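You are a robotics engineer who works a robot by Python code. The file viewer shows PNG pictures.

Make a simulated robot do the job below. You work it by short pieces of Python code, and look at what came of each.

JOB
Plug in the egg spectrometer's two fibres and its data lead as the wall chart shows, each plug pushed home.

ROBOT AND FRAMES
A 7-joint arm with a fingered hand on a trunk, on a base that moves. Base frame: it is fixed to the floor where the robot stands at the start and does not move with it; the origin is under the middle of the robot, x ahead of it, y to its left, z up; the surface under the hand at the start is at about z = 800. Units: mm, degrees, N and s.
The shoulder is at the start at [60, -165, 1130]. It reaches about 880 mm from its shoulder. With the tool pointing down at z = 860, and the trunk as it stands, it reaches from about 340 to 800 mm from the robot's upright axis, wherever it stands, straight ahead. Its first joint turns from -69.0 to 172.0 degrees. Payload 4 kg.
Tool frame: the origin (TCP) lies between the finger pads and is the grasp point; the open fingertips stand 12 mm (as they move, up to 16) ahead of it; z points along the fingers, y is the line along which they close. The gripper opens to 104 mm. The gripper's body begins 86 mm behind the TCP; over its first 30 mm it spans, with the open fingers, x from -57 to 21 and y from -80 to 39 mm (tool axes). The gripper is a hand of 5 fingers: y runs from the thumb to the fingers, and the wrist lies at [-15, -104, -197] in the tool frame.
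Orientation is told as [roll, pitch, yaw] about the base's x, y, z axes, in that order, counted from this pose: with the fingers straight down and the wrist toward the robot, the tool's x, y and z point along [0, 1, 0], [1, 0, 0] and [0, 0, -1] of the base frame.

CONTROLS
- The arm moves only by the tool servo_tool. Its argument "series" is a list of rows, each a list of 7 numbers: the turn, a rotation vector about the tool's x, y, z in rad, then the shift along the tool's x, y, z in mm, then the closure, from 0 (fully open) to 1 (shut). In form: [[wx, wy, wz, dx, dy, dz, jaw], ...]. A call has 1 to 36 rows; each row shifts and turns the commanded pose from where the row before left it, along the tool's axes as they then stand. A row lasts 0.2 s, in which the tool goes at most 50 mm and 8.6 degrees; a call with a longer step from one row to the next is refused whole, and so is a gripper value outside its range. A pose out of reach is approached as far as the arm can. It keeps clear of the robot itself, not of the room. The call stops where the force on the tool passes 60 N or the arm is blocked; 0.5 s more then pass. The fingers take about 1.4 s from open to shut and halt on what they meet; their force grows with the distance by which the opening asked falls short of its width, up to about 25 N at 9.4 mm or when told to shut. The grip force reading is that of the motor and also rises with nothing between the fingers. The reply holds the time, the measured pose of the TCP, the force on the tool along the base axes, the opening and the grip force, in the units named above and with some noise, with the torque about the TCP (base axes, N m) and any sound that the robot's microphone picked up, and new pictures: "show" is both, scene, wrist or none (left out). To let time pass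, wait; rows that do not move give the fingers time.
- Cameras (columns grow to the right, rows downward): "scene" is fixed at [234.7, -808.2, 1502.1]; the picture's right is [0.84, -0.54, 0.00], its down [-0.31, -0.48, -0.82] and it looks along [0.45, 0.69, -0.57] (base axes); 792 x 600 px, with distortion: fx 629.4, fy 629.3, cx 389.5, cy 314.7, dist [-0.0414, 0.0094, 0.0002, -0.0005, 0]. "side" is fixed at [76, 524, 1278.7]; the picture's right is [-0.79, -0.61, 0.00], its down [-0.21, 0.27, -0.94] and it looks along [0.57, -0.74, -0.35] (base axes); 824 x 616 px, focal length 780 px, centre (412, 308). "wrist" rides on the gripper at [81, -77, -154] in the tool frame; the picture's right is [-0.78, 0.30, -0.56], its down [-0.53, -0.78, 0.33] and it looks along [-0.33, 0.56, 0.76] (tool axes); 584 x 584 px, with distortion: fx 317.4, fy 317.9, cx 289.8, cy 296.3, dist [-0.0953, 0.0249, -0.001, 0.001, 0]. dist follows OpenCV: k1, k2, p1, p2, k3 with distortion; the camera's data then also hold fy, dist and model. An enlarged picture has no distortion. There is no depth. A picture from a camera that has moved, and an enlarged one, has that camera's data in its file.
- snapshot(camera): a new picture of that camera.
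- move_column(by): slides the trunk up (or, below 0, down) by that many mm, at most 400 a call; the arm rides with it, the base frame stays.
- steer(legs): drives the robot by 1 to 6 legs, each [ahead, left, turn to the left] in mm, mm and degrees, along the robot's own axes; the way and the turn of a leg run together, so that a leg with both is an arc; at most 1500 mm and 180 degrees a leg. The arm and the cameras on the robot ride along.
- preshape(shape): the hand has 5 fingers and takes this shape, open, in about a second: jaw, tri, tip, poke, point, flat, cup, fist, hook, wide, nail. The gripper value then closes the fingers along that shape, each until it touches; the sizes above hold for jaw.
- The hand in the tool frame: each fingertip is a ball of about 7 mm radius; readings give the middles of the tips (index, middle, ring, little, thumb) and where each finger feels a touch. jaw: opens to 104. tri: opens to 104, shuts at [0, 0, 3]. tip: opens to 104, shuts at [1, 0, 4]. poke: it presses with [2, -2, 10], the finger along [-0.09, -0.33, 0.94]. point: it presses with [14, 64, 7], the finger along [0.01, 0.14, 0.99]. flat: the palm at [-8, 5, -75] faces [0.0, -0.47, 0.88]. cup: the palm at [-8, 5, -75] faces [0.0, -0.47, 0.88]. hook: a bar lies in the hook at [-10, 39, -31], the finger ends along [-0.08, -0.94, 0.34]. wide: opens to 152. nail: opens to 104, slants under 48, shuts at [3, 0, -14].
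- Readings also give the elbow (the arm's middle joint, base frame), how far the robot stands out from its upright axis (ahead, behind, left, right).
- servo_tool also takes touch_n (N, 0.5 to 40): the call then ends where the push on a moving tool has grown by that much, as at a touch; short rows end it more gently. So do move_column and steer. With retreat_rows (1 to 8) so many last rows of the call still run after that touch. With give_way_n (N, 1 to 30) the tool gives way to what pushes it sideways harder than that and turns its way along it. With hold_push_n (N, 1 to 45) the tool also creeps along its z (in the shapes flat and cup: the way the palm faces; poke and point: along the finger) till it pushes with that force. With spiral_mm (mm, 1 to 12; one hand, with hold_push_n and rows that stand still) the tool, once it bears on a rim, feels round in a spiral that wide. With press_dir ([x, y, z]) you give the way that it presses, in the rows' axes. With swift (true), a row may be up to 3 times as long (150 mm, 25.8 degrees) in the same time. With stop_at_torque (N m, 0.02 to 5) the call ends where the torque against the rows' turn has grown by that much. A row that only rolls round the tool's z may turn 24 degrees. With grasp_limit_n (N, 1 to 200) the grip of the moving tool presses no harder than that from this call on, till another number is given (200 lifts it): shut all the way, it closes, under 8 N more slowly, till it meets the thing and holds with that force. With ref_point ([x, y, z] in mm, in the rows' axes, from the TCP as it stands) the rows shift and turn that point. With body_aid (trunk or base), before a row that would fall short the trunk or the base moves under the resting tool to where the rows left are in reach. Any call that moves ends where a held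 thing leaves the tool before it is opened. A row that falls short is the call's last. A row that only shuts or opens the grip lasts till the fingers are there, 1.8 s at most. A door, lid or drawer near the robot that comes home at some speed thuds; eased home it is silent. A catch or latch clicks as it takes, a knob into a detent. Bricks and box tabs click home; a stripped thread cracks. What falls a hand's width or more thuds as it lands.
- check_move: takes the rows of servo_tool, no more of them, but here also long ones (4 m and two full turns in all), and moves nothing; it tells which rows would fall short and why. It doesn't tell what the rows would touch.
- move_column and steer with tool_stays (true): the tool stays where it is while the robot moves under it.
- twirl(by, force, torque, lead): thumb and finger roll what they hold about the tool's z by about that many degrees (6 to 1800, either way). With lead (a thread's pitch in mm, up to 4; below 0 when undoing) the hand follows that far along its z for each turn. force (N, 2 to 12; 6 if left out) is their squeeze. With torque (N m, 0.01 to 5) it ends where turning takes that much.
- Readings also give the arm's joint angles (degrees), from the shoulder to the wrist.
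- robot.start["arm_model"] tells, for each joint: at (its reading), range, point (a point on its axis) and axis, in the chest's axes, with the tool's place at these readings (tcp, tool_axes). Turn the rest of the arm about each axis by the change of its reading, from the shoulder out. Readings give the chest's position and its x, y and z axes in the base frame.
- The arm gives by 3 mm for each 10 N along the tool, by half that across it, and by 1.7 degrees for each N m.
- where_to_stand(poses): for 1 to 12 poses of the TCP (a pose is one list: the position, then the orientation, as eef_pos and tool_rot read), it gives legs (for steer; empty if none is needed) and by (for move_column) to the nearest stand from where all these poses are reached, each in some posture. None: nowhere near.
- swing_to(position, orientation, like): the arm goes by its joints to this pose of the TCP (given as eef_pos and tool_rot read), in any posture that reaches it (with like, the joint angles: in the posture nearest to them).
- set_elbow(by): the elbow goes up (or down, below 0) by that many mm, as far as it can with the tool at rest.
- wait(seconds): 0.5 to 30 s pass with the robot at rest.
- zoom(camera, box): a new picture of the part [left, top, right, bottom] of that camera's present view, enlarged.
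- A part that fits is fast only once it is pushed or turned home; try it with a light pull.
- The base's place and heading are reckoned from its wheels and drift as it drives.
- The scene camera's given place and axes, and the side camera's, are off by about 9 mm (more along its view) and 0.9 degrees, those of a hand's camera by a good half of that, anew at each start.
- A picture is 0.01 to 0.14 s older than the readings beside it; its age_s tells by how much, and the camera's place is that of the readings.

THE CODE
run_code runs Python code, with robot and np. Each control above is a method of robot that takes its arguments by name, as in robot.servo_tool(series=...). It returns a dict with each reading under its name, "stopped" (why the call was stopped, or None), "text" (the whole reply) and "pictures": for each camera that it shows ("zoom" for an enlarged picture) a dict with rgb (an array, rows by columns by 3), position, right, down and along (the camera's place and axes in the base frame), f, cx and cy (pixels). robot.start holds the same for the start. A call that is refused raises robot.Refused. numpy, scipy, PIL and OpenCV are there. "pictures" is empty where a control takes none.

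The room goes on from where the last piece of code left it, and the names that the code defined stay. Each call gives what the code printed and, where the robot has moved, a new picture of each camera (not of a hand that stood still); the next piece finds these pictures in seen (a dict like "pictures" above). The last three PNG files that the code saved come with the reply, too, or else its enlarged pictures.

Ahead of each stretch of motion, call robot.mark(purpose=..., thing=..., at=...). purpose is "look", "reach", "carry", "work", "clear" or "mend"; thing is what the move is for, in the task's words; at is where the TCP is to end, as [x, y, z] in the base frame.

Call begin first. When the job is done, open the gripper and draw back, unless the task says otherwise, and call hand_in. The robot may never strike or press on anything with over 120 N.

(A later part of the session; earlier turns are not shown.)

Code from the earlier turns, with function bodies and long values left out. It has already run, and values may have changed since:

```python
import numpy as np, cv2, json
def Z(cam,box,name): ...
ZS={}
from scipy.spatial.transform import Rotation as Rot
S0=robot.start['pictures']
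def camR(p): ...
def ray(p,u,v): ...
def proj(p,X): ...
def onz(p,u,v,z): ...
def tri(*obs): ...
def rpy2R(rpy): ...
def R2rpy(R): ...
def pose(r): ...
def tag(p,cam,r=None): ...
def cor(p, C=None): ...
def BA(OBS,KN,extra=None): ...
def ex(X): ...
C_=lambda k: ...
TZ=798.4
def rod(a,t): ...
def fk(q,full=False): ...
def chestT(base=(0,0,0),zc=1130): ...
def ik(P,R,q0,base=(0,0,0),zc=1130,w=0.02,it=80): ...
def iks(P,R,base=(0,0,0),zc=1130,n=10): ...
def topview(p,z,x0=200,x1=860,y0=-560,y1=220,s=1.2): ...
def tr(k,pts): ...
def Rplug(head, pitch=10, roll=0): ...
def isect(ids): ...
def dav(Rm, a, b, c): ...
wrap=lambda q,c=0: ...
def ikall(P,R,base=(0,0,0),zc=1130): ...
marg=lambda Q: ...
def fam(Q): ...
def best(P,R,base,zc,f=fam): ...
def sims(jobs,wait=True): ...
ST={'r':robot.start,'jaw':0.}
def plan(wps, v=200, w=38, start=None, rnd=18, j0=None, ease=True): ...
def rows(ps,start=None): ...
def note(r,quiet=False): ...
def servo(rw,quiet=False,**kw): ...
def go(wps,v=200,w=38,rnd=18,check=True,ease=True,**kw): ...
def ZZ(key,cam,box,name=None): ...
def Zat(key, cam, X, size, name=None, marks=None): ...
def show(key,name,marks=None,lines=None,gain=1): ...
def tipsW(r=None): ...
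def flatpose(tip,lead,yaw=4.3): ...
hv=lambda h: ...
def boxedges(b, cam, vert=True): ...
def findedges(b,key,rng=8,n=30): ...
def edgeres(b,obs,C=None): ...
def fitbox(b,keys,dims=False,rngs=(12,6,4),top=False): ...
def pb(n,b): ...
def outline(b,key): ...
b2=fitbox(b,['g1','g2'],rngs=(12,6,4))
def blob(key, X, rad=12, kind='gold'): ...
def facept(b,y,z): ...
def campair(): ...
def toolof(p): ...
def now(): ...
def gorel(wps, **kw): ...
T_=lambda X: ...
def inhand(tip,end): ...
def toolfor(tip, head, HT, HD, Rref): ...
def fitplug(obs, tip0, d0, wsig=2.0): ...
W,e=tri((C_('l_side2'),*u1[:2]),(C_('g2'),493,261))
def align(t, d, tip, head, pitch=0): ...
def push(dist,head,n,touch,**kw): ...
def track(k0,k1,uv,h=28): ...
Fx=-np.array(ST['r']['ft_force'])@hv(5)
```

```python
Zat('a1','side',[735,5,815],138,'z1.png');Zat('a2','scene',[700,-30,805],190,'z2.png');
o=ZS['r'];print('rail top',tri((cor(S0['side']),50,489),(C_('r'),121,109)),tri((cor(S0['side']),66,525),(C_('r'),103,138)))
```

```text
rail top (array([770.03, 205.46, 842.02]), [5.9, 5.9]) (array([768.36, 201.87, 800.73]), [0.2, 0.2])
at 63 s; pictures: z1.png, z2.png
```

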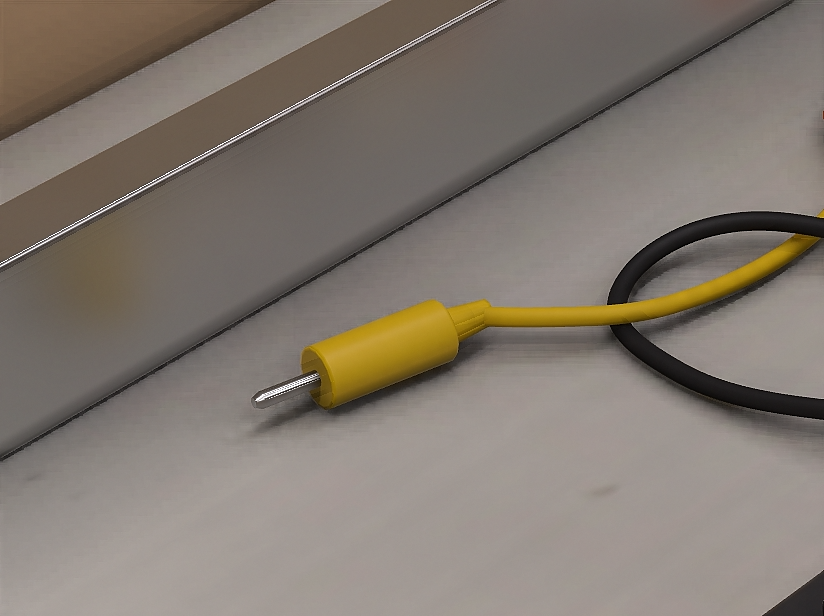

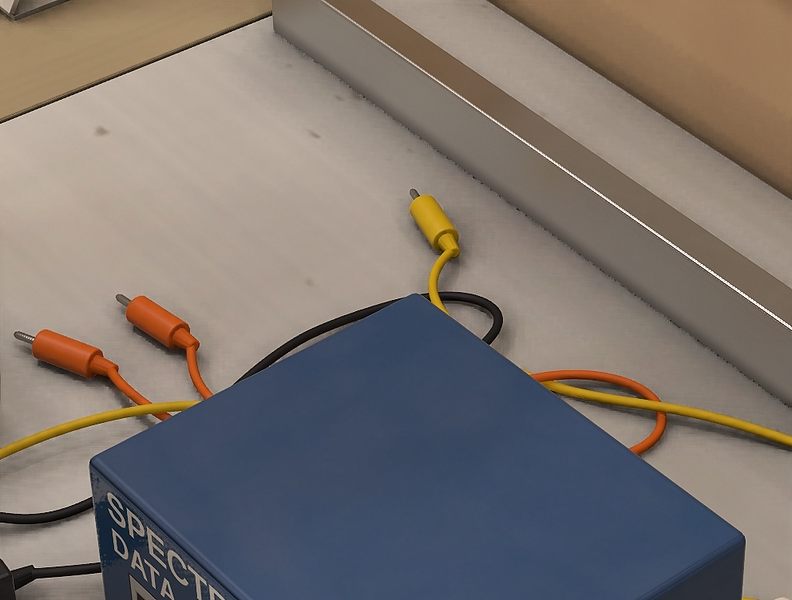

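```python
a1,a2=C_('a1'),C_('a2')
tp,e=tri((a1,253,403),(a2,412,189));en,e2=tri((a1,488,311),(a2,453,250));print(tp,en,e,e2,np.degrees(np.arctan2(*(tp-en)[[1,0]])))
print('rail foot',onz(a1,0,459,TZ),onz(a1,790,2,TZ),onz(a2,275,32,TZ),onz(a2,790,402,TZ))
for h in (38,40,42,45): print(h,onz(a1,0,267,TZ+h),onz(a1,492,2,TZ+h),onz(a2,322,0,TZ+h),onz(a2,790,329,TZ+h))
```

```text
[747.77  36.8  805.32] [737.47 -14.06 806.03] [0.5, 0.5] [0.6, 0.6] 78.55545140141224
rail foot [779.17  72.98 798.4 ] [ 799.59 -161.03  798.4 ] [768.45 201.36 798.4 ] [ 803.11 -171.7   798.4 ]
38 [781.97  65.98 836.4 ] [794.01 -68.58 836.4 ] [773.79 160.06 836.4 ] [ 801.78 -169.73  836.4 ]
40 [778.8   68.02 838.4 ] [790.79 -65.93 838.4 ] [772.19 157.17 838.4 ] [ 800.1  -171.64  838.4 ]
42 [775.64  70.07 840.4 ] [787.57 -63.28 840.4 ] [770.6  154.28 840.4 ] [ 798.42 -173.54  840.4 ]
45 [770.9   73.14 843.4 ] [782.75 -59.3  843.4 ] [768.2  149.94 843.4 ] [ 795.9 -176.4  843.4]
at 63 s; pictures: none, as the robot has not moved
```

```python
Pn,Rn=now()
robot.mark(purpose='clear',thing='yellow fibre plug in WHITE',at=(Pn+[-8,0,60]).round().tolist())
r=servo([[0,0,0,0,0,0,.76]],quiet=True)
h=78.6;Yc=np.array([747.8,36.8,0])-29*hv(h);ey=hv(h-90);Rg=Rplug(h,6);DF=np.array([.8,.7,-1.1])
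ball=lambda X,z,R,loc:np.r_[X[:2],z]-DF-R@np.array(loc)
Pa=ball(Yc+19*ey,TZ+10.5,Rg,[0,33,3.2]);print(Pa)
wps=[(Pn+[-6,0,40],None,.76),(Pn+[-4,-3,112],Rplug(12,3),.7),([560,-10,950],Rplug(50,5),.55),(Pa+[-10,0,85],Rg,.5),(Pa+[0,0,22],Rg,.5)]
robot.mark(purpose='reach',thing='yellow fibre, second plug',at=Pa.round().tolist())
r=gorel(wps,v=190,w=36,rnd=16,check=True);print(r['fingertips']);Pn,Rn=now();print(Pn-Pa)
Zat('g1','side',Pn,170,'z1.png',tipsW());Zat('g2','scene',W-20*hv(5),132,'z2.png');Zat('g3','side',W-20*hv(5),138,'z3.png',[W,W-29.3*hv(5),W-38.2*hv(5)]);
```

```text
mean force: [0.53, 0.06, 0.69] | joints allow a turn about the tool's z of: [180.0, -180.0]
[727.48  10.11 813.18]
t 68.4 stop: None pos [726.9, 7.8, 833.6] rot [6.5, -0.1, -11.4] F [-0.1, -0.1, 0.0] open 51.3 grip 0.0 q [93.6, 11.0, -117.8, 62.6, -112.3, 49.0, -97.9] zc 1132.2
    joints allow a turn about the tool's z of: [50.0, -40.0]
[[0.0, 32.2, -10.9], [-8.8, -4.1, -47.0], [-24.5, -7.4, -55.1], [-35.5, -8.1, -62.3], [0.2, -34.0, -11.1]]
[-0.51 -1.4  20.48]
at 68 s; pictures: scene, wrist, side, z1.png, z2.png, z3.png
```

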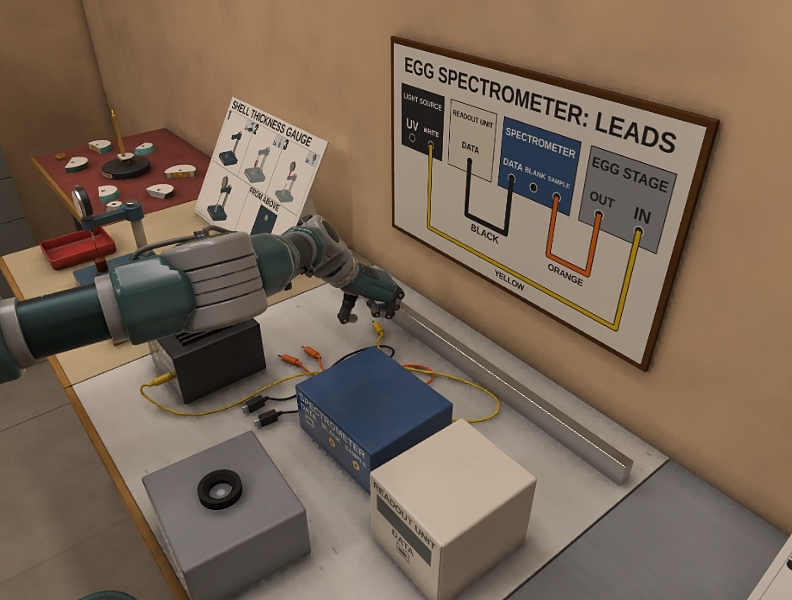

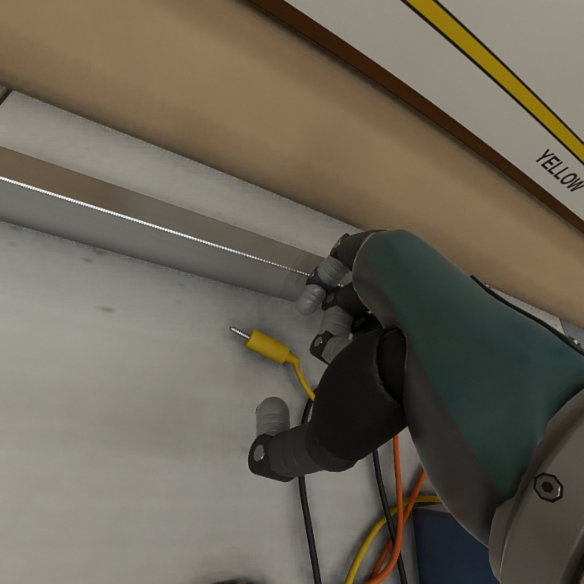

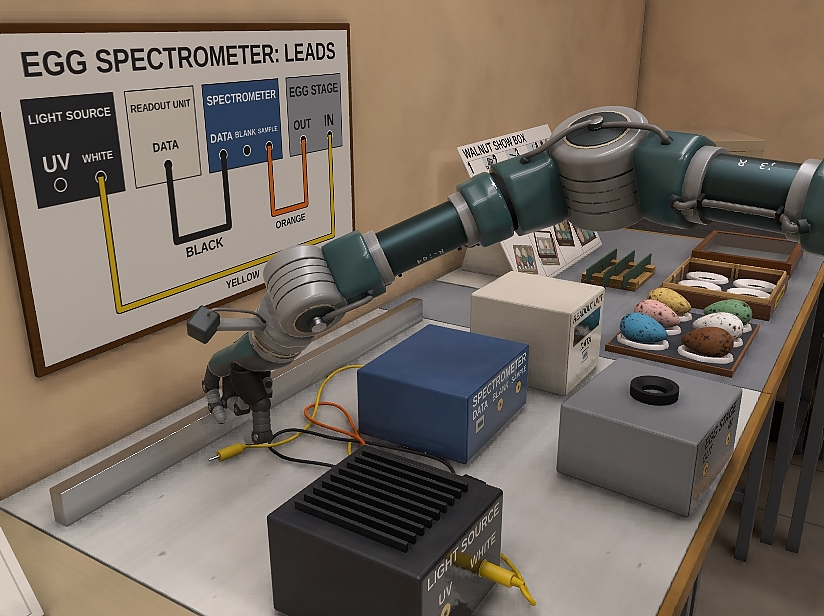

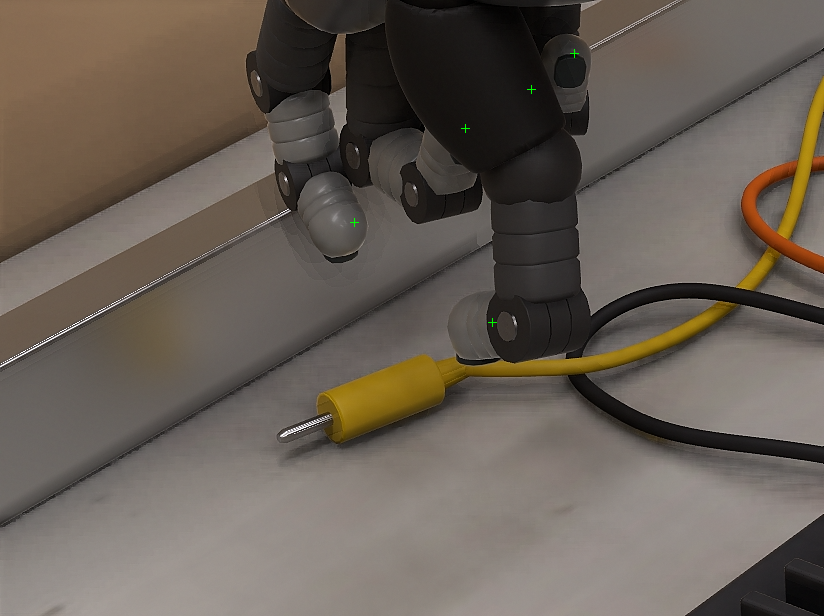

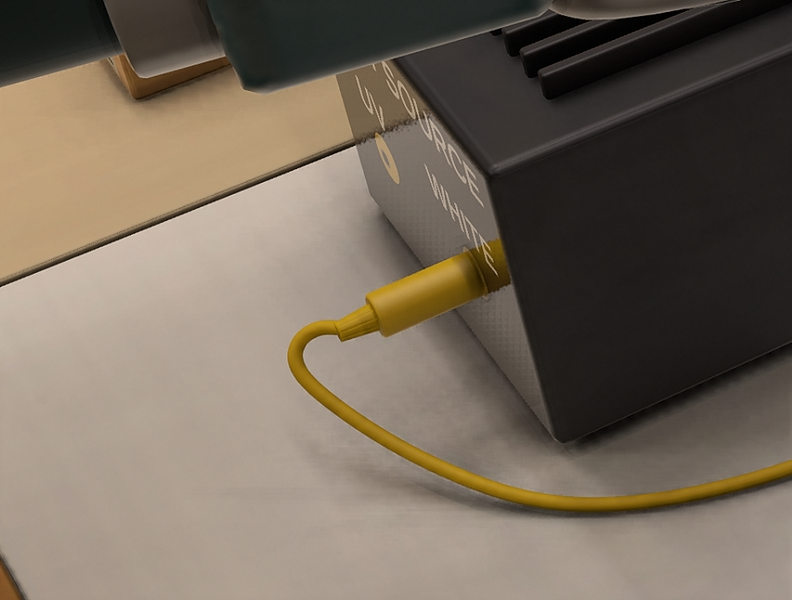

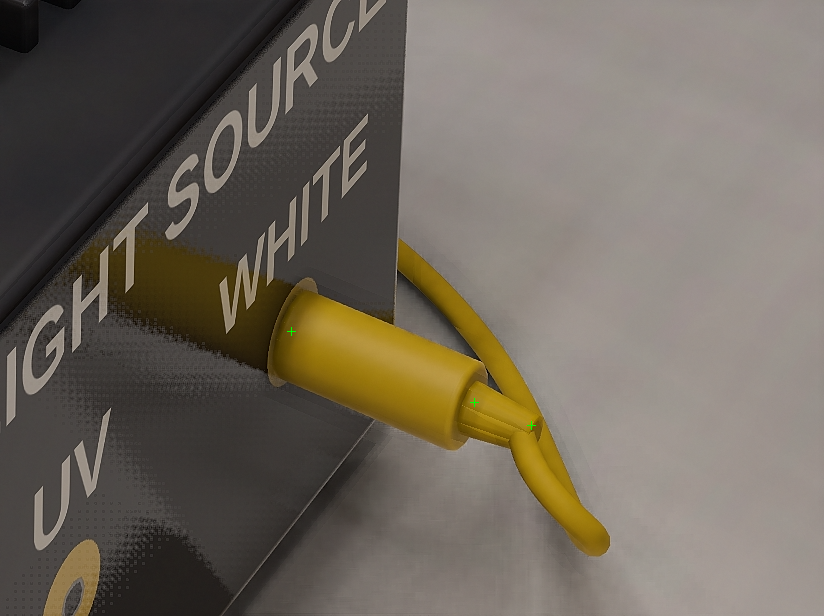

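```python
Zat('w6','wrist',Pn+Rn@[5,25,-15],150,'z1.png');Zat('g2','scene',Pn+[0,0,15],132,'z2.png',tipsW())
def onx(cam,u,v,x):
    o,d=ray(cam,u,v);o=Rn.T@(o-Pn-DF);d=Rn.T@d;return o+d*(x-o[0])/d[0]
g1=C_('g1');print(onx(g1,337,226,0),onx(g1,286,185,8.5),onx(g1,257,82,12),onx(g1,477,324,.2))
```

```text
[ 0.   37.11 -9.3 ] [  8.5   47.34 -18.29] [ 12.    56.11 -43.15] [  0.2  -30.53 -10.55]
at 68 s; pictures: z1.png, z2.png
```

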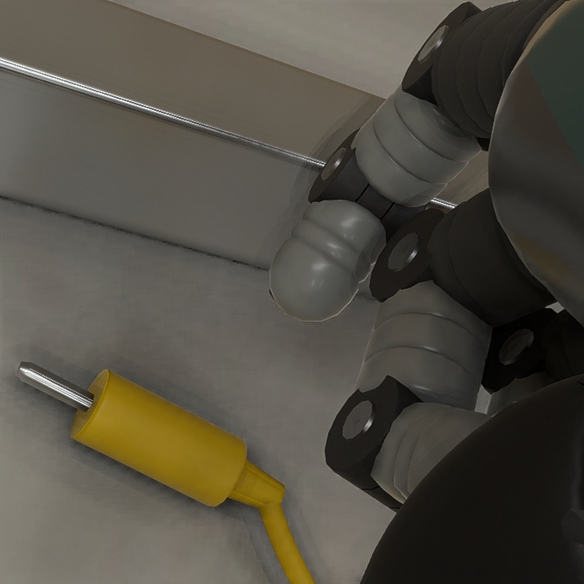

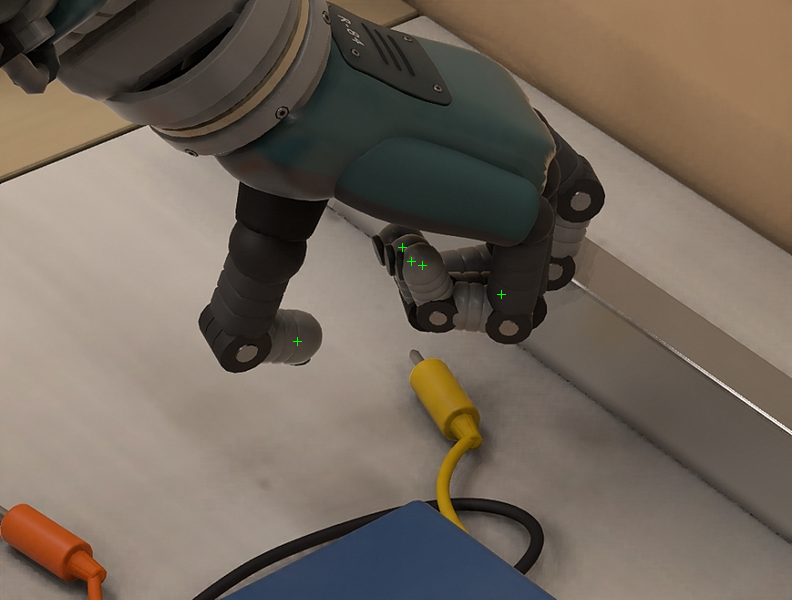

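```python
Bc=Pn+DF+Rn@np.array([0,37.1,-9.3]);Yc=np.array([747.8,36.8,0])-35*hv(h);print(Bc,Yc)
def at(lat,z,R=Rg): return Pn+(np.r_[(Yc+lat*ey)[:2],z]-Bc)+Rn@[0,33,-10]-R@[0,33,-10]
Rg=Rplug(h-2,7);Rg=Rot.from_rotvec(hv(h)*np.radians(-1.5)).as_matrix()@Rg
Pe=at(9,807,Rg)
robot.mark(purpose='reach',thing='yellow fibre, second plug',at=Pe.round().tolist())
r=gorel([(at(15,823,Rg),Rg,.5),(at(14,813,Rg),Rg,.5),(at(10,809.5,Rg),Rg,.52),(at(9,808.5,Rg),Rg,.65),(Pe,Rg,.8)],v=22,w=10,rnd=0,touch_n=5,extra=[[0,0,0,0,0,0,.8]]);print(r['fingertips']);Pn,Rn=now()
Zat('g1','side',Pn+[0,0,5],150,'z1.png');Zat('w6','wrist',Pn+Rn@[10,0,-12],150,'z3.png',[Pn+Rn@[36.5,-1.5,-9],Pn+Rn@[-15.5,-1.5,-13]]);
```

```text
[763.94   1.09 841.83] [740.88   2.49   0.  ]
t 71.1 stop: None pos [713.2, 9.0, 799.5] rot [6.9, -1.7, -13.6] F [0.8, 0.5, 1.4] open 18.9 grip 0.0 q [90.8, 11.6, -118.8, 66.2, -120.9, 49.3, -87.6] zc 1132.0
    touch: [[0.2, 4.6, -12.4], -, -, -, -] | joints allow a turn about the tool's z of: [60.0, -30.0]
[[3.9, 11.8, -18.3], [-8.1, -4.2, -54.2], [-24.6, -8.0, -61.5], [-35.8, -7.8, -68.1], [3.2, -11.2, -19.0]]
at 72 s; pictures: scene, wrist, side, z1.png, z3.png
```

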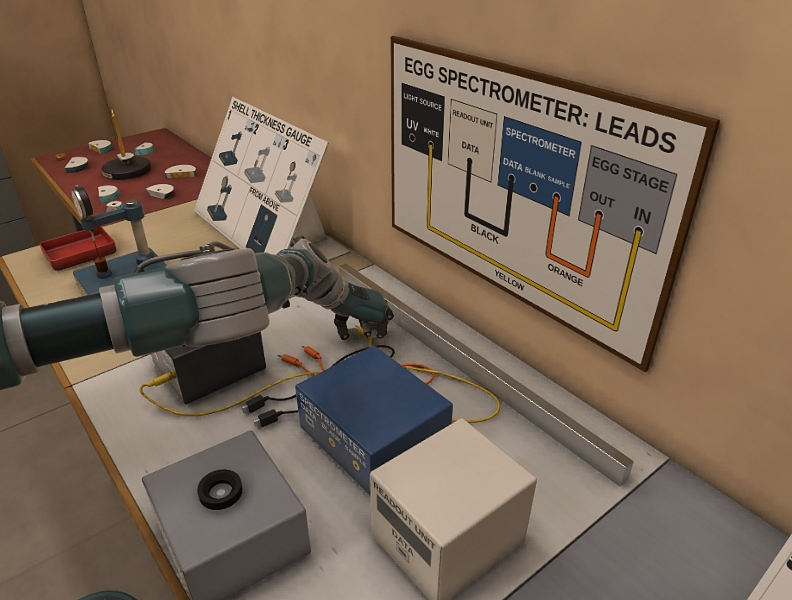

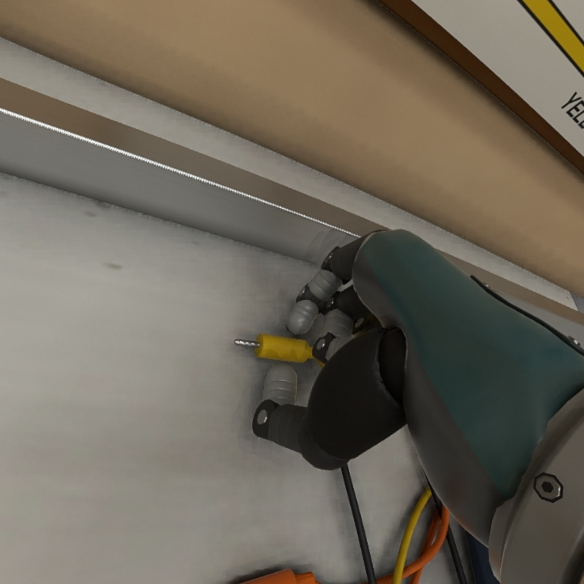

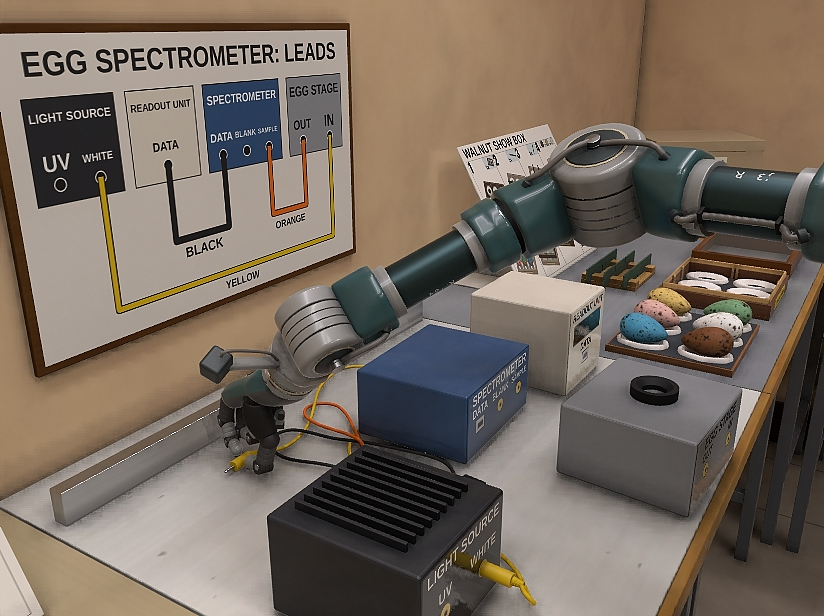

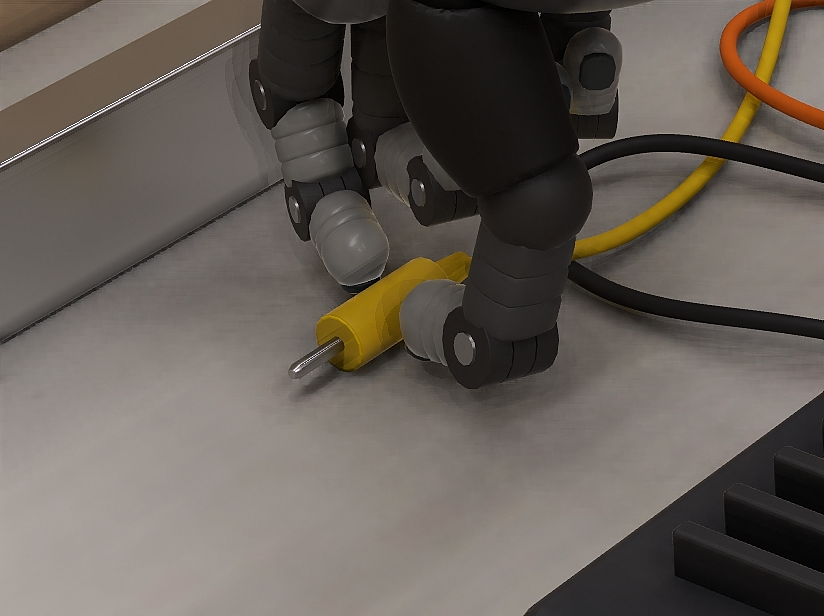

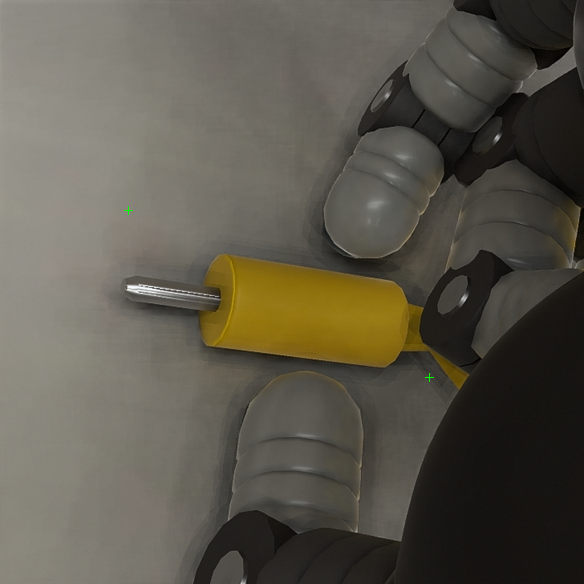

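```python
w6=C_('w6');g1=C_('g1')
tw=onz(w6,126,288,806);rw_=onz(w6,398,324,806);ts=onz(g1,291,375,805);es=onz(g1,470,263,805)
hh=np.degrees(np.arctan2(*(tw-rw_)[[1,0]]));print(tw,rw_,hh,np.linalg.norm(tw-rw_),ts,es,np.degrees(np.arctan2(*(ts-es)[[1,0]])))
NP=np.array([3,-.7,-14.3])
def Rgr(h,pitch=7,roll=-2): return Rot.from_rotvec(hv(h)*np.radians(roll)).as_matrix()@Rplug(h,pitch)
def pinch(jaw,lift=12,lim=12,n=4):
    r=servo([[0,0,0,0,0,0,jaw]]*n,hold_push_n=3)
    r=servo([[0,0,0,0,0,0,jaw]]*1+[[0,0,0,0,0,0,1.]]*3,hold_push_n=3,grasp_limit_n=5);print(r['fingertips'][0],r['fingertips'][4]);return r
Rg=Rgr(hh);cur=Pn+Rn@NP;print(cur);G=tw-33*hv(hh);G[2]=cur[2]-2;Pe=G-Rg@NP
r=gorel([(Pe,Rg,.8)],v=25,w=30);Pn,Rn=now()
Zat('w6','wrist',Pn+Rn@[10,0,-12],150,'z2.png')
r=pinch(.8)
Zat('w6','wrist',Pn+Rn@[10,0,-12],150,'z3.png');Zat('g1','side',Pn+[0,0,5],150,'z1.png');
```

```text
[710.27  39.66 806.  ] [715.52  -4.24 806.  ] 96.81752954869698 44.21258397615607 [711.94  41.8  805.  ] [716.36 -11.14 805.  ] 94.76600899602798
[711.54   9.99 813.87]
t 72.9 stop: None pos [716.3, 6.3, 798.9] rot [6.9, -1.8, 6.9] F [0.6, 0.2, -0.3] open 21.6 grip 0.1 q [90.2, 15.8, -118.2, 64.9, -112.1, 34.6, -114.7] zc 1132.0
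    joints allow a turn about the tool's z of: [70.0, -10.0]
t 74.0 stop: None pos [716.9, 6.5, 794.1] rot [6.9, -1.8, 6.9] F [0.2, -0.4, 0.2] open 21.6 grip 0.1 q [89.7, 15.5, -118.3, 64.5, -112.5, 34.3, -114.3] zc 1132.0
    mean force: [0.17, -0.18, 0.46] | touch: [-, -, -, -, [-2.4, -21.6, -8.0]] | joints allow a turn about the tool's z of: [70.0, -10.0]
t 75.9 stop: None pos [715.7, 7.5, 792.7] rot [6.9, -1.8, 6.9] F [-1.4, -0.3, 2.5] open 8.0 grip 5.0 q [89.5, 15.4, -118.3, 64.3, -112.4, 34.2, -114.4] zc 1131.8
    mean force: [-0.47, 0.11, 2.43] | touch: [[2.1, 6.3, -13.2], -, -, -, [1.6, -8.1, -14.6]] | joints allow a turn about the tool's z of: [70.0, -10.0]
[2.8, 10.2, -12.6] [3.3, -13.1, -16.2]
at 76 s; pictures: scene, wrist, side, z2.png, z3.png, z1.png
```

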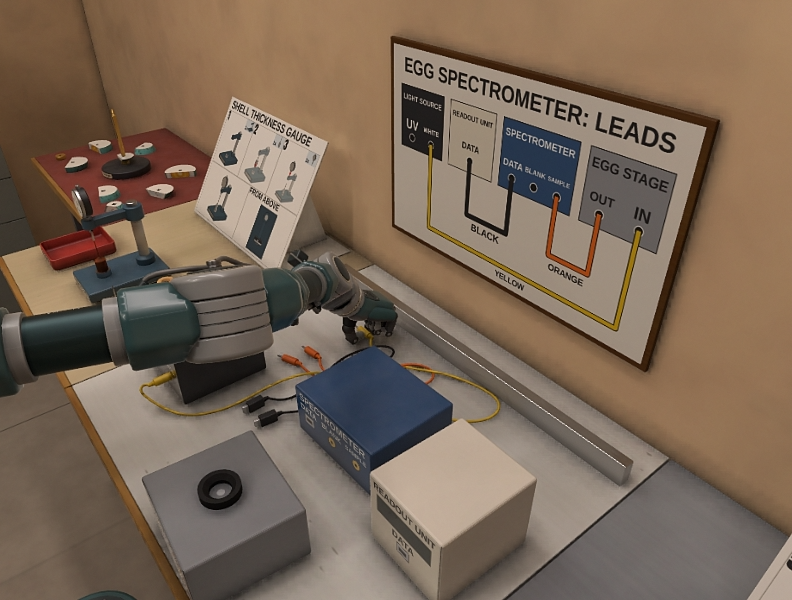

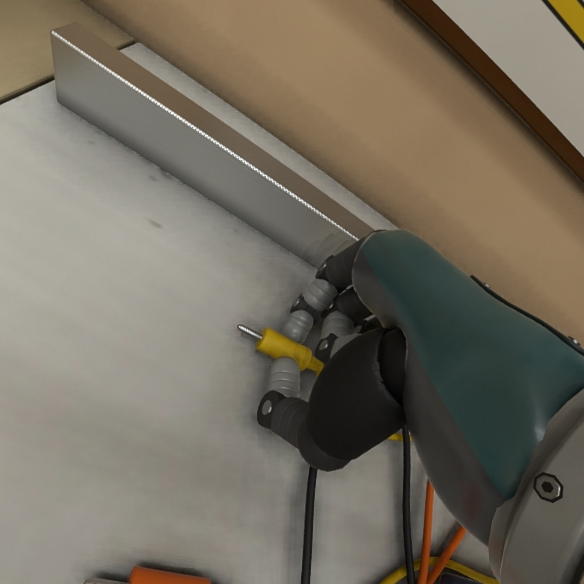

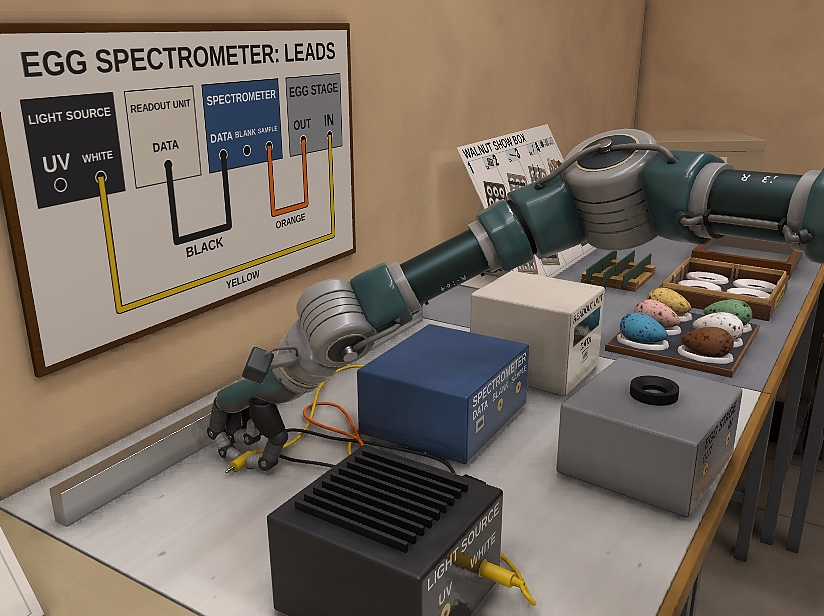

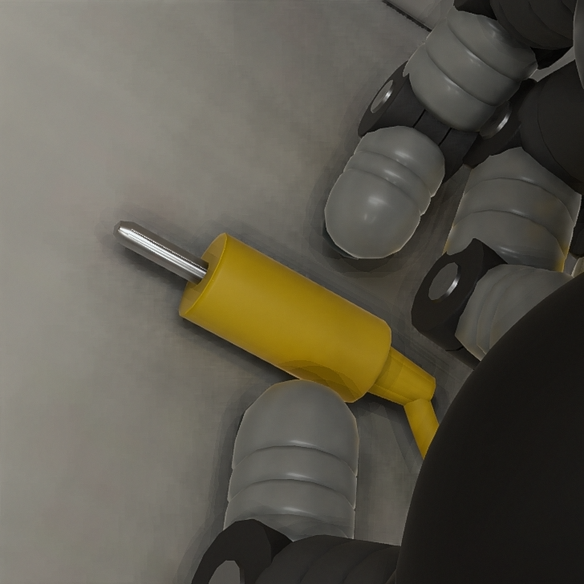

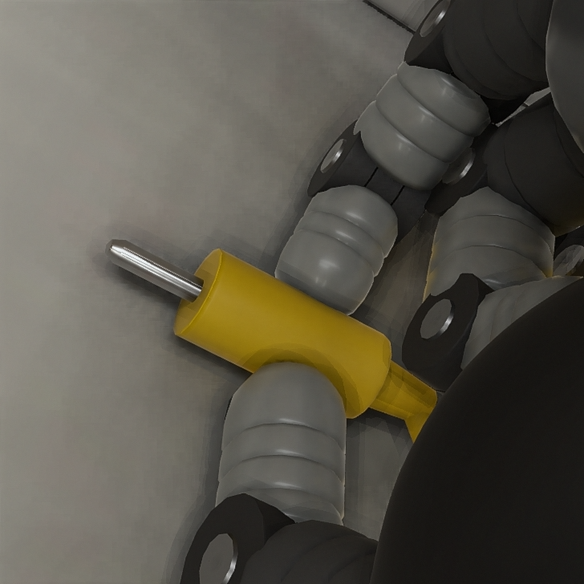

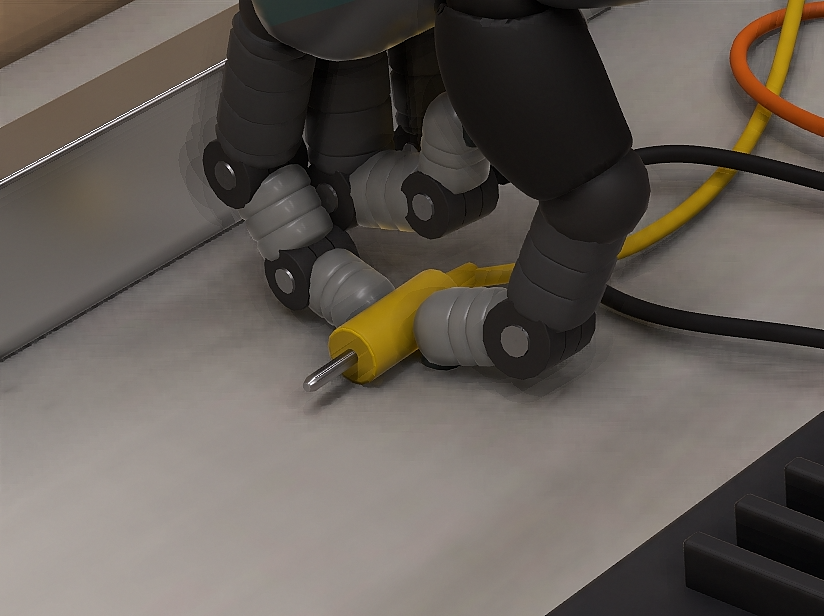

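```python
IN=facept(b2,-40,841.5)-hv(b2['yaw']);OUT=facept(b2,40,841.5)-hv(b2['yaw']);print(IN,OUT)
T2=dict(O1=([618,12,793],Rgr(95)),O2=([582,0,793],Rgr(105)),B2=([472,-110,793],Rgr(186)),B1=([480,-50,793],Rgr(170)),
 OUT=(OUT+[-58,0,-13],Rplug(0,2)),IN=(IN+[-58,0,-13],Rplug(0,2)),SAMPLE=([485,-290,828],Rplug(7,1)),SDATA=([475,-176,828],Rplug(7,1)),RDATA=([460,-435,828],Rplug(4,6)))
res=[]
for bx in (-60,-100,-140,-180):
  for by in (0,60,120,180):
    for h_ in (-15,0,15):
      for zc in (1130,1180,1230,1280):
        ms=[best(P,R,(bx,by,h_),zc)[0] for P,R in T2.values()]
        res.append((round(min(ms),1),bx,by,h_,zc,np.round(ms)))
res.sort(key=lambda r:-r[0]);print(list(T2))
for r in res[:12]: print(r)
for k in ('OUT','IN','O1'): print(k,best(*T2[k],(-100,60,0),1230))
print(robot.where_to_stand(poses=[list(P)+list(R2rpy(R)) for P,R in T2.values()])['text'])
```

```text
[ 265.31 -309.    841.5 ] [ 265.13 -229.    841.5 ]
['O1', 'O2', 'B2', 'B1', 'OUT', 'IN', 'SAMPLE', 'SDATA', 'RDATA']
(np.float64(18.8), -140, 0, 15, 1280, array([39., 41., 35., 48., 19., 20., 36., 30., 36.]))
(np.float64(18.8), -140, 60, 15, 1280, array([43., 37., 27., 46., 19., 19., 38., 33., 38.]))
(np.float64(17.8), -100, 60, 0, 1280, array([38., 38., 31., 47., 19., 18., 37., 31., 35.]))
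(np.float64(17.7), -180, 0, 15, 1230, array([29., 29., 22., 41., 18., 19., 35., 30., 40.]))
(np.float64(17.1), -60, 60, -15, 1280, array([23., 30., 29., 38., 17., 18., 34., 30., 32.]))
(np.float64(17.1), -100, 0, 0, 1280, array([30., 39., 36., 48., 17., 19., 34., 28., 32.]))
(np.float64(16.9), -140, 0, 0, 1230, array([25., 30., 25., 41., 17., 18., 32., 28., 36.]))
(np.float64(16.3), -100, 120, 0, 1280, array([37., 28., 17., 42., 19., 16., 36., 34., 36.]))
(np.float64(14.9), -60, 120, -15, 1280, array([29., 26., 15., 41., 18., 15., 35., 32., 35.]))
(np.float64(14.8), -100, 180, 15, 1230, array([43., 27., 38., 55., 15., 19., 39., 35., 43.]))
(np.float64(14.6), -100, 120, 15, 1280, array([33., 39., 40., 56., 16., 15., 36., 34., 38.]))
(np.float64(14.4), -100, 120, -15, 1180, array([27., 15., 18., 41., 14., 20., 34., 30., 38.]))
OUT (np.float64(11.720623512204952), array([  86.07,   59.16, -134.7 ,  132.28, -132.59,   94.98,   -3.1 ]), array([ 146.94, -387.66, 1204.18]))
IN (np.float64(14.856029250203846), array([  28.15,   79.15,  -69.23,  129.14, -146.98,   97.29,  -30.91]), array([   7.04, -433.44, 1161.33]))
O1 (np.float64(40.09443273057873), array([  71.35,   19.36, -102.97,   54.33, -123.91,   31.  , -123.5 ]), array([ 270.73, -197.37, 1122.24]))
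legs: []
by: 100.0
at 76 s; pictures: scene, wrist, side
```

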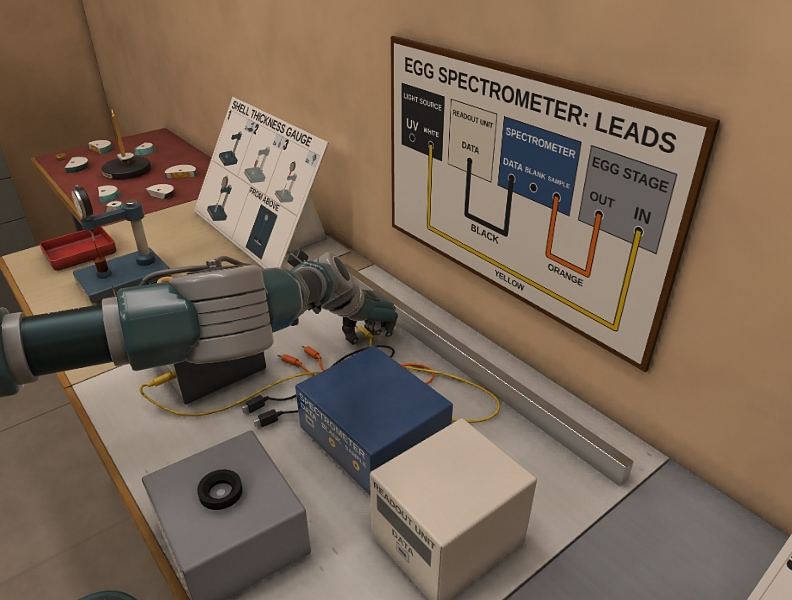

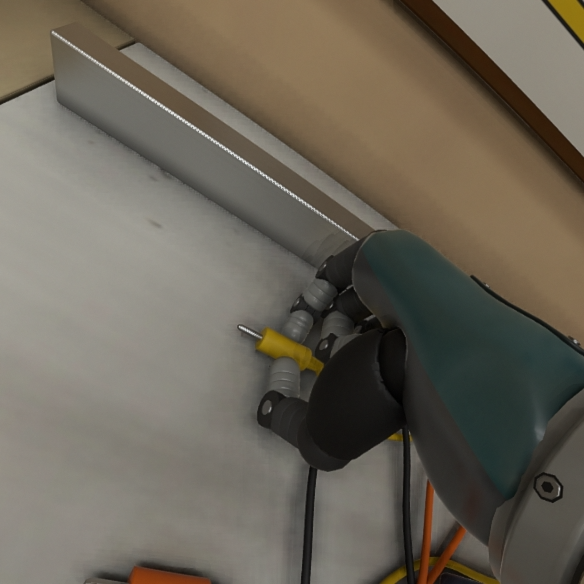

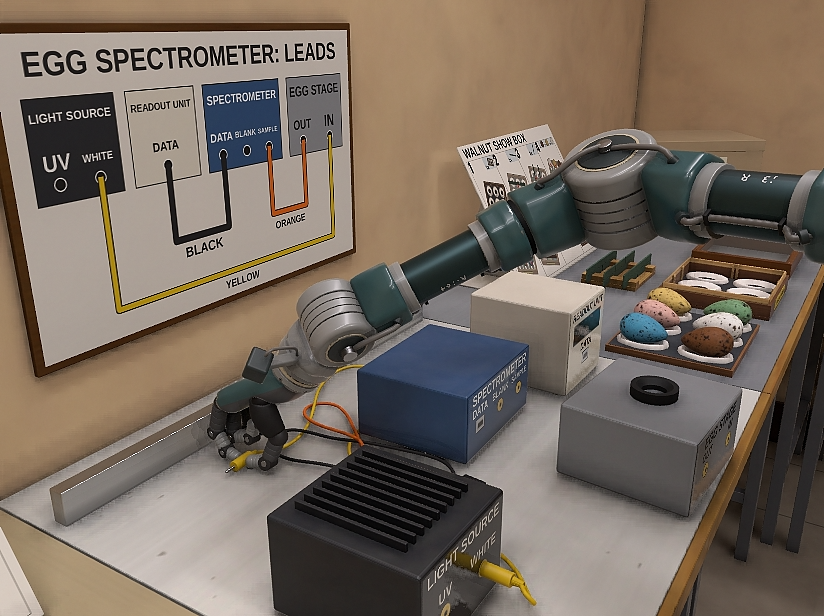

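```python
Pn,Rn=now()
robot.mark(purpose='carry',thing='yellow fibre, second plug, to EGG STAGE IN',at=(IN+[-58,0,-13]).round().tolist())
r=gorel([(Pn+[0,0,12],None)],v=42,ease=False,quiet=True)
Pn,Rn=now()
r=gorel([(Pn+[-15,-5,35],None),([630,-35,860],Rplug(85,5)),([525,-55,862],Rplug(65,4))],v=130,w=30,rnd=15,check=True,grasp_limit_n=12)
if not r['stopped'] and r['opening']>4:
    r=note(robot.steer(legs=[[-110,0,0]]));print(r['robot x, y, heading'])
    r=note(robot.move_column(by=120))
Pn,Rn=now();Zat('w6','wrist',Pn+Rn@[10,0,-12],150,'z3.png');Zat('g1','side',Pn+[0,0,13],138,'z1.png');Zat('g2','scene',Pn+[0,0,13],132,'z2.png');
```

```text
touch: [[4.2, 5.2, -13.2], -, -, -, [2.3, -7.6, -14.4]] | joints allow a turn about the tool's z of: [70.0, -10.0]
t 79.2 stop: None pos [525.3, -56.1, 860.5] rot [4.2, 0.0, -24.7] F [0.2, -0.1, 1.0] open 5.2 grip 12.2 q [103.6, 30.5, -119.3, 116.1, -126.6, 76.9, -58.7] zc 1130.6
    touch: [[2.9, 4.4, -11.3], -, -, -, [2.6, -7.7, -14.3]] | joints allow a turn about the tool's z of: [270.0, -70.0]
t 81.0 stop: None pos [413.7, -60.2, 860.2] rot [4.2, 0.0, -25.0] F [0.4, -0.4, 0.9] open 5.2 grip 12.2 q [103.7, 30.4, -119.3, 116.0, -126.4, 76.9, -58.9] zc 1130.1
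    touch: [[2.8, 4.9, -11.6], -, -, -, [3.2, -7.6, -13.7]]
[-109.2, -1.6, -0.3]
t 83.1 stop: None pos [413.7, -60.0, 977.8] rot [4.2, 0.0, -25.0] F [-0.1, 0.7, -0.6] open 5.9 grip 11.8 q [103.3, 30.5, -119.2, 115.9, -126.7, 76.9, -58.9] zc 1249.7
    touch: [[3.2, 4.7, -13.3], -, -, -, [2.8, -8.3, -13.6]]
at 83 s; pictures: scene, wrist, side, z3.png, z1.png, z2.png
```

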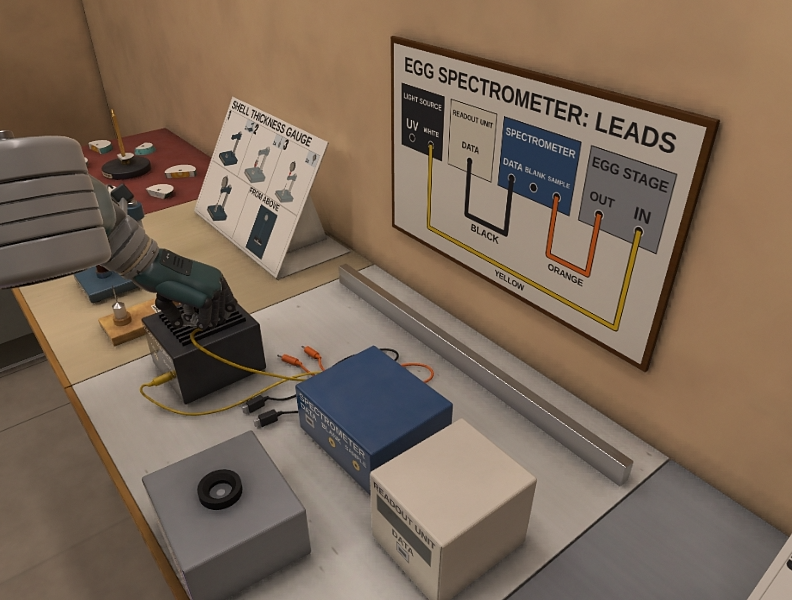

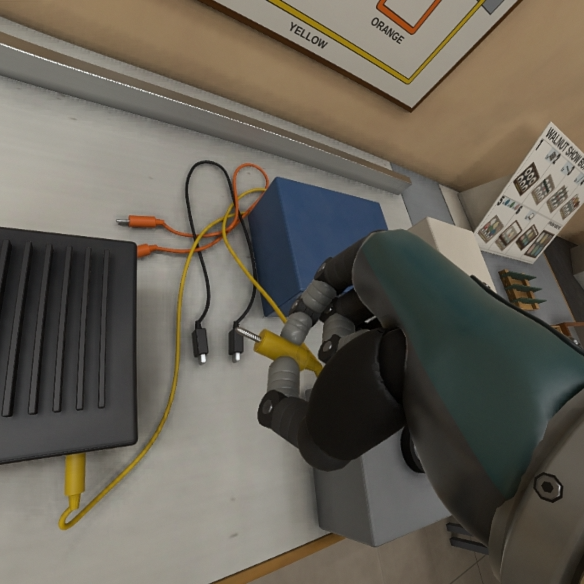

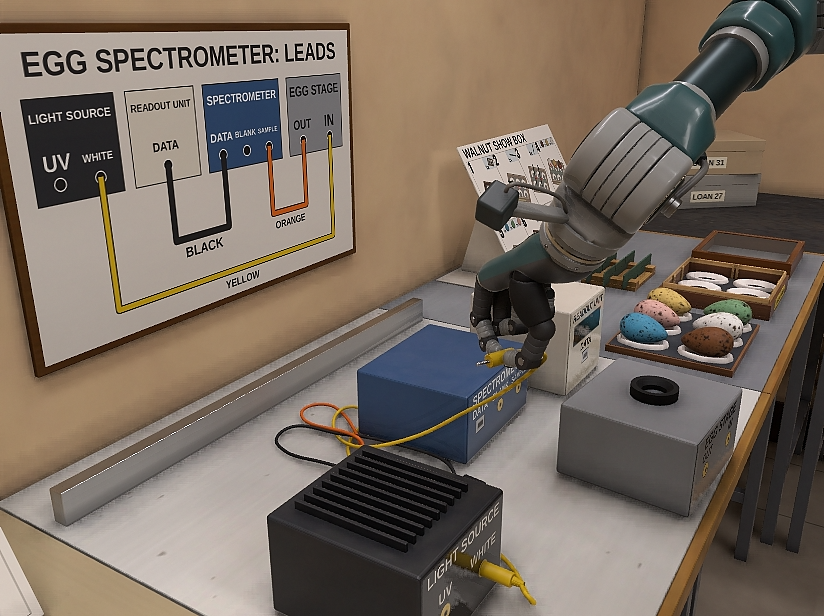

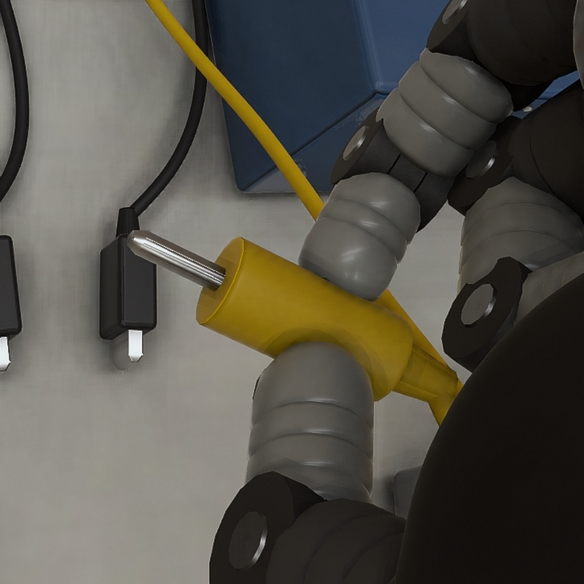

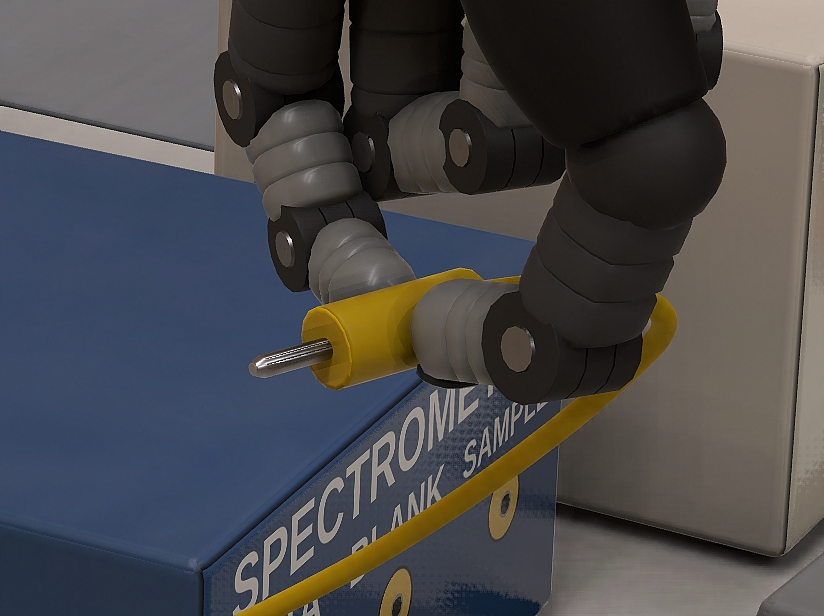

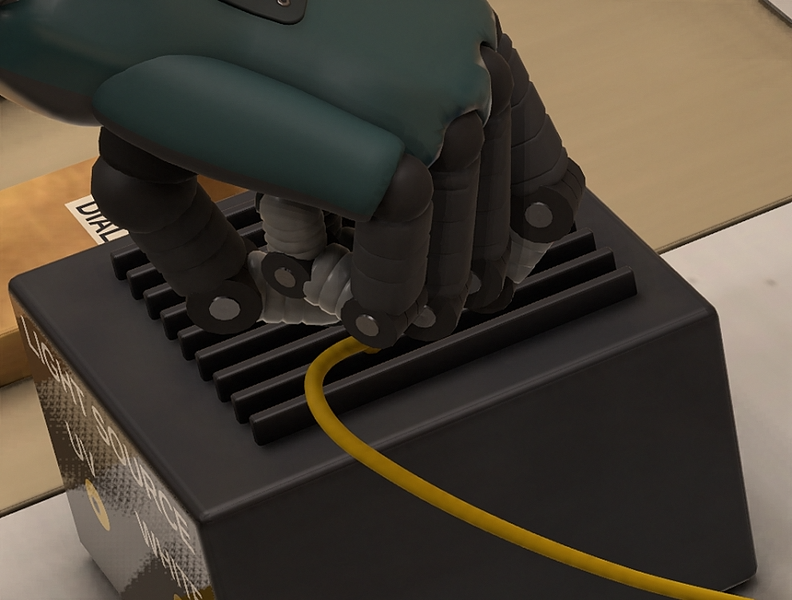

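```python
t,d=fitplug([('g1',0,250,368),('g1',None,328,349),('g1',None,470,306),('w6',0,128,238),('w6',None,222,277),('w6',52,455,394)],Pn+Rn@[36,-2,-11],Rn[:,0],3)
HT,HD=inhand(t,t-d);print(HT,HD)
HT=np.array([35,-2.5,-11.]);HD=np.array([1,-.03,.06]);HD/=np.linalg.norm(HD)
Pw,Rw=toolfor(IN-24*hv(.3),.3,HT,HD,Rplug(0,4));print(Pw,R2rpy(Rw))
wps=[([310,-100,915],Rplug(25,4)),([215,-150,865],Rw),([192,-250,838],Rw),(Pw+[-8,8,0],Rw),(Pw,Rw)]
robot.mark(purpose='carry',thing='yellow fibre, second plug, to EGG STAGE IN',at=Pw.round().tolist())
r=gorel(wps,v=120,w=30,rnd=15,check=True);Pn,Rn=now()
Zat('g1','side',IN-30*hv(0),138,'z1.png',[IN]);Zat('w6','wrist',Pn+Rn@[25,0,-12],200,'z3.png');Zat('g2','scene',IN-30*hv(0),132,'z2.png',[IN]);
```

```text
tip [422.29 -24.01 992.91] head 67.3 pitch -2.2 +- [1.64 2.6  1.43] [0.69 0.83] wrist shift [ 1.49 -1.29  4.22] res [ 0.3  1.   1.  -0.1  1.  -1.4 -1.7 -0.1 -0.5  0.5 -0.4  1.4]
[ 36.99  -9.8  -11.45] [ 0.99 -0.04  0.11]
[ 206.98 -310.78  828.42] [  3.43  -0.01 -91.42]
t 87.5 stop: None pos [203.4, -309.8, 829.0] rot [3.2, 0.0, -91.2] F [0.6, 0.3, -1.6] open 6.0 grip 12.0 q [79.9, 62.2, -129.3, 129.1, -136.9, 94.8, -6.0] zc 1249.3
    touch: [[3.0, 4.6, -12.8], -, -, -, [2.8, -8.7, -14.2]] | joints allow a turn about the tool's z of: [220.0, -30.0]
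at 88 s; pictures: scene, wrist, side, z1.png, z3.png, z2.png
```

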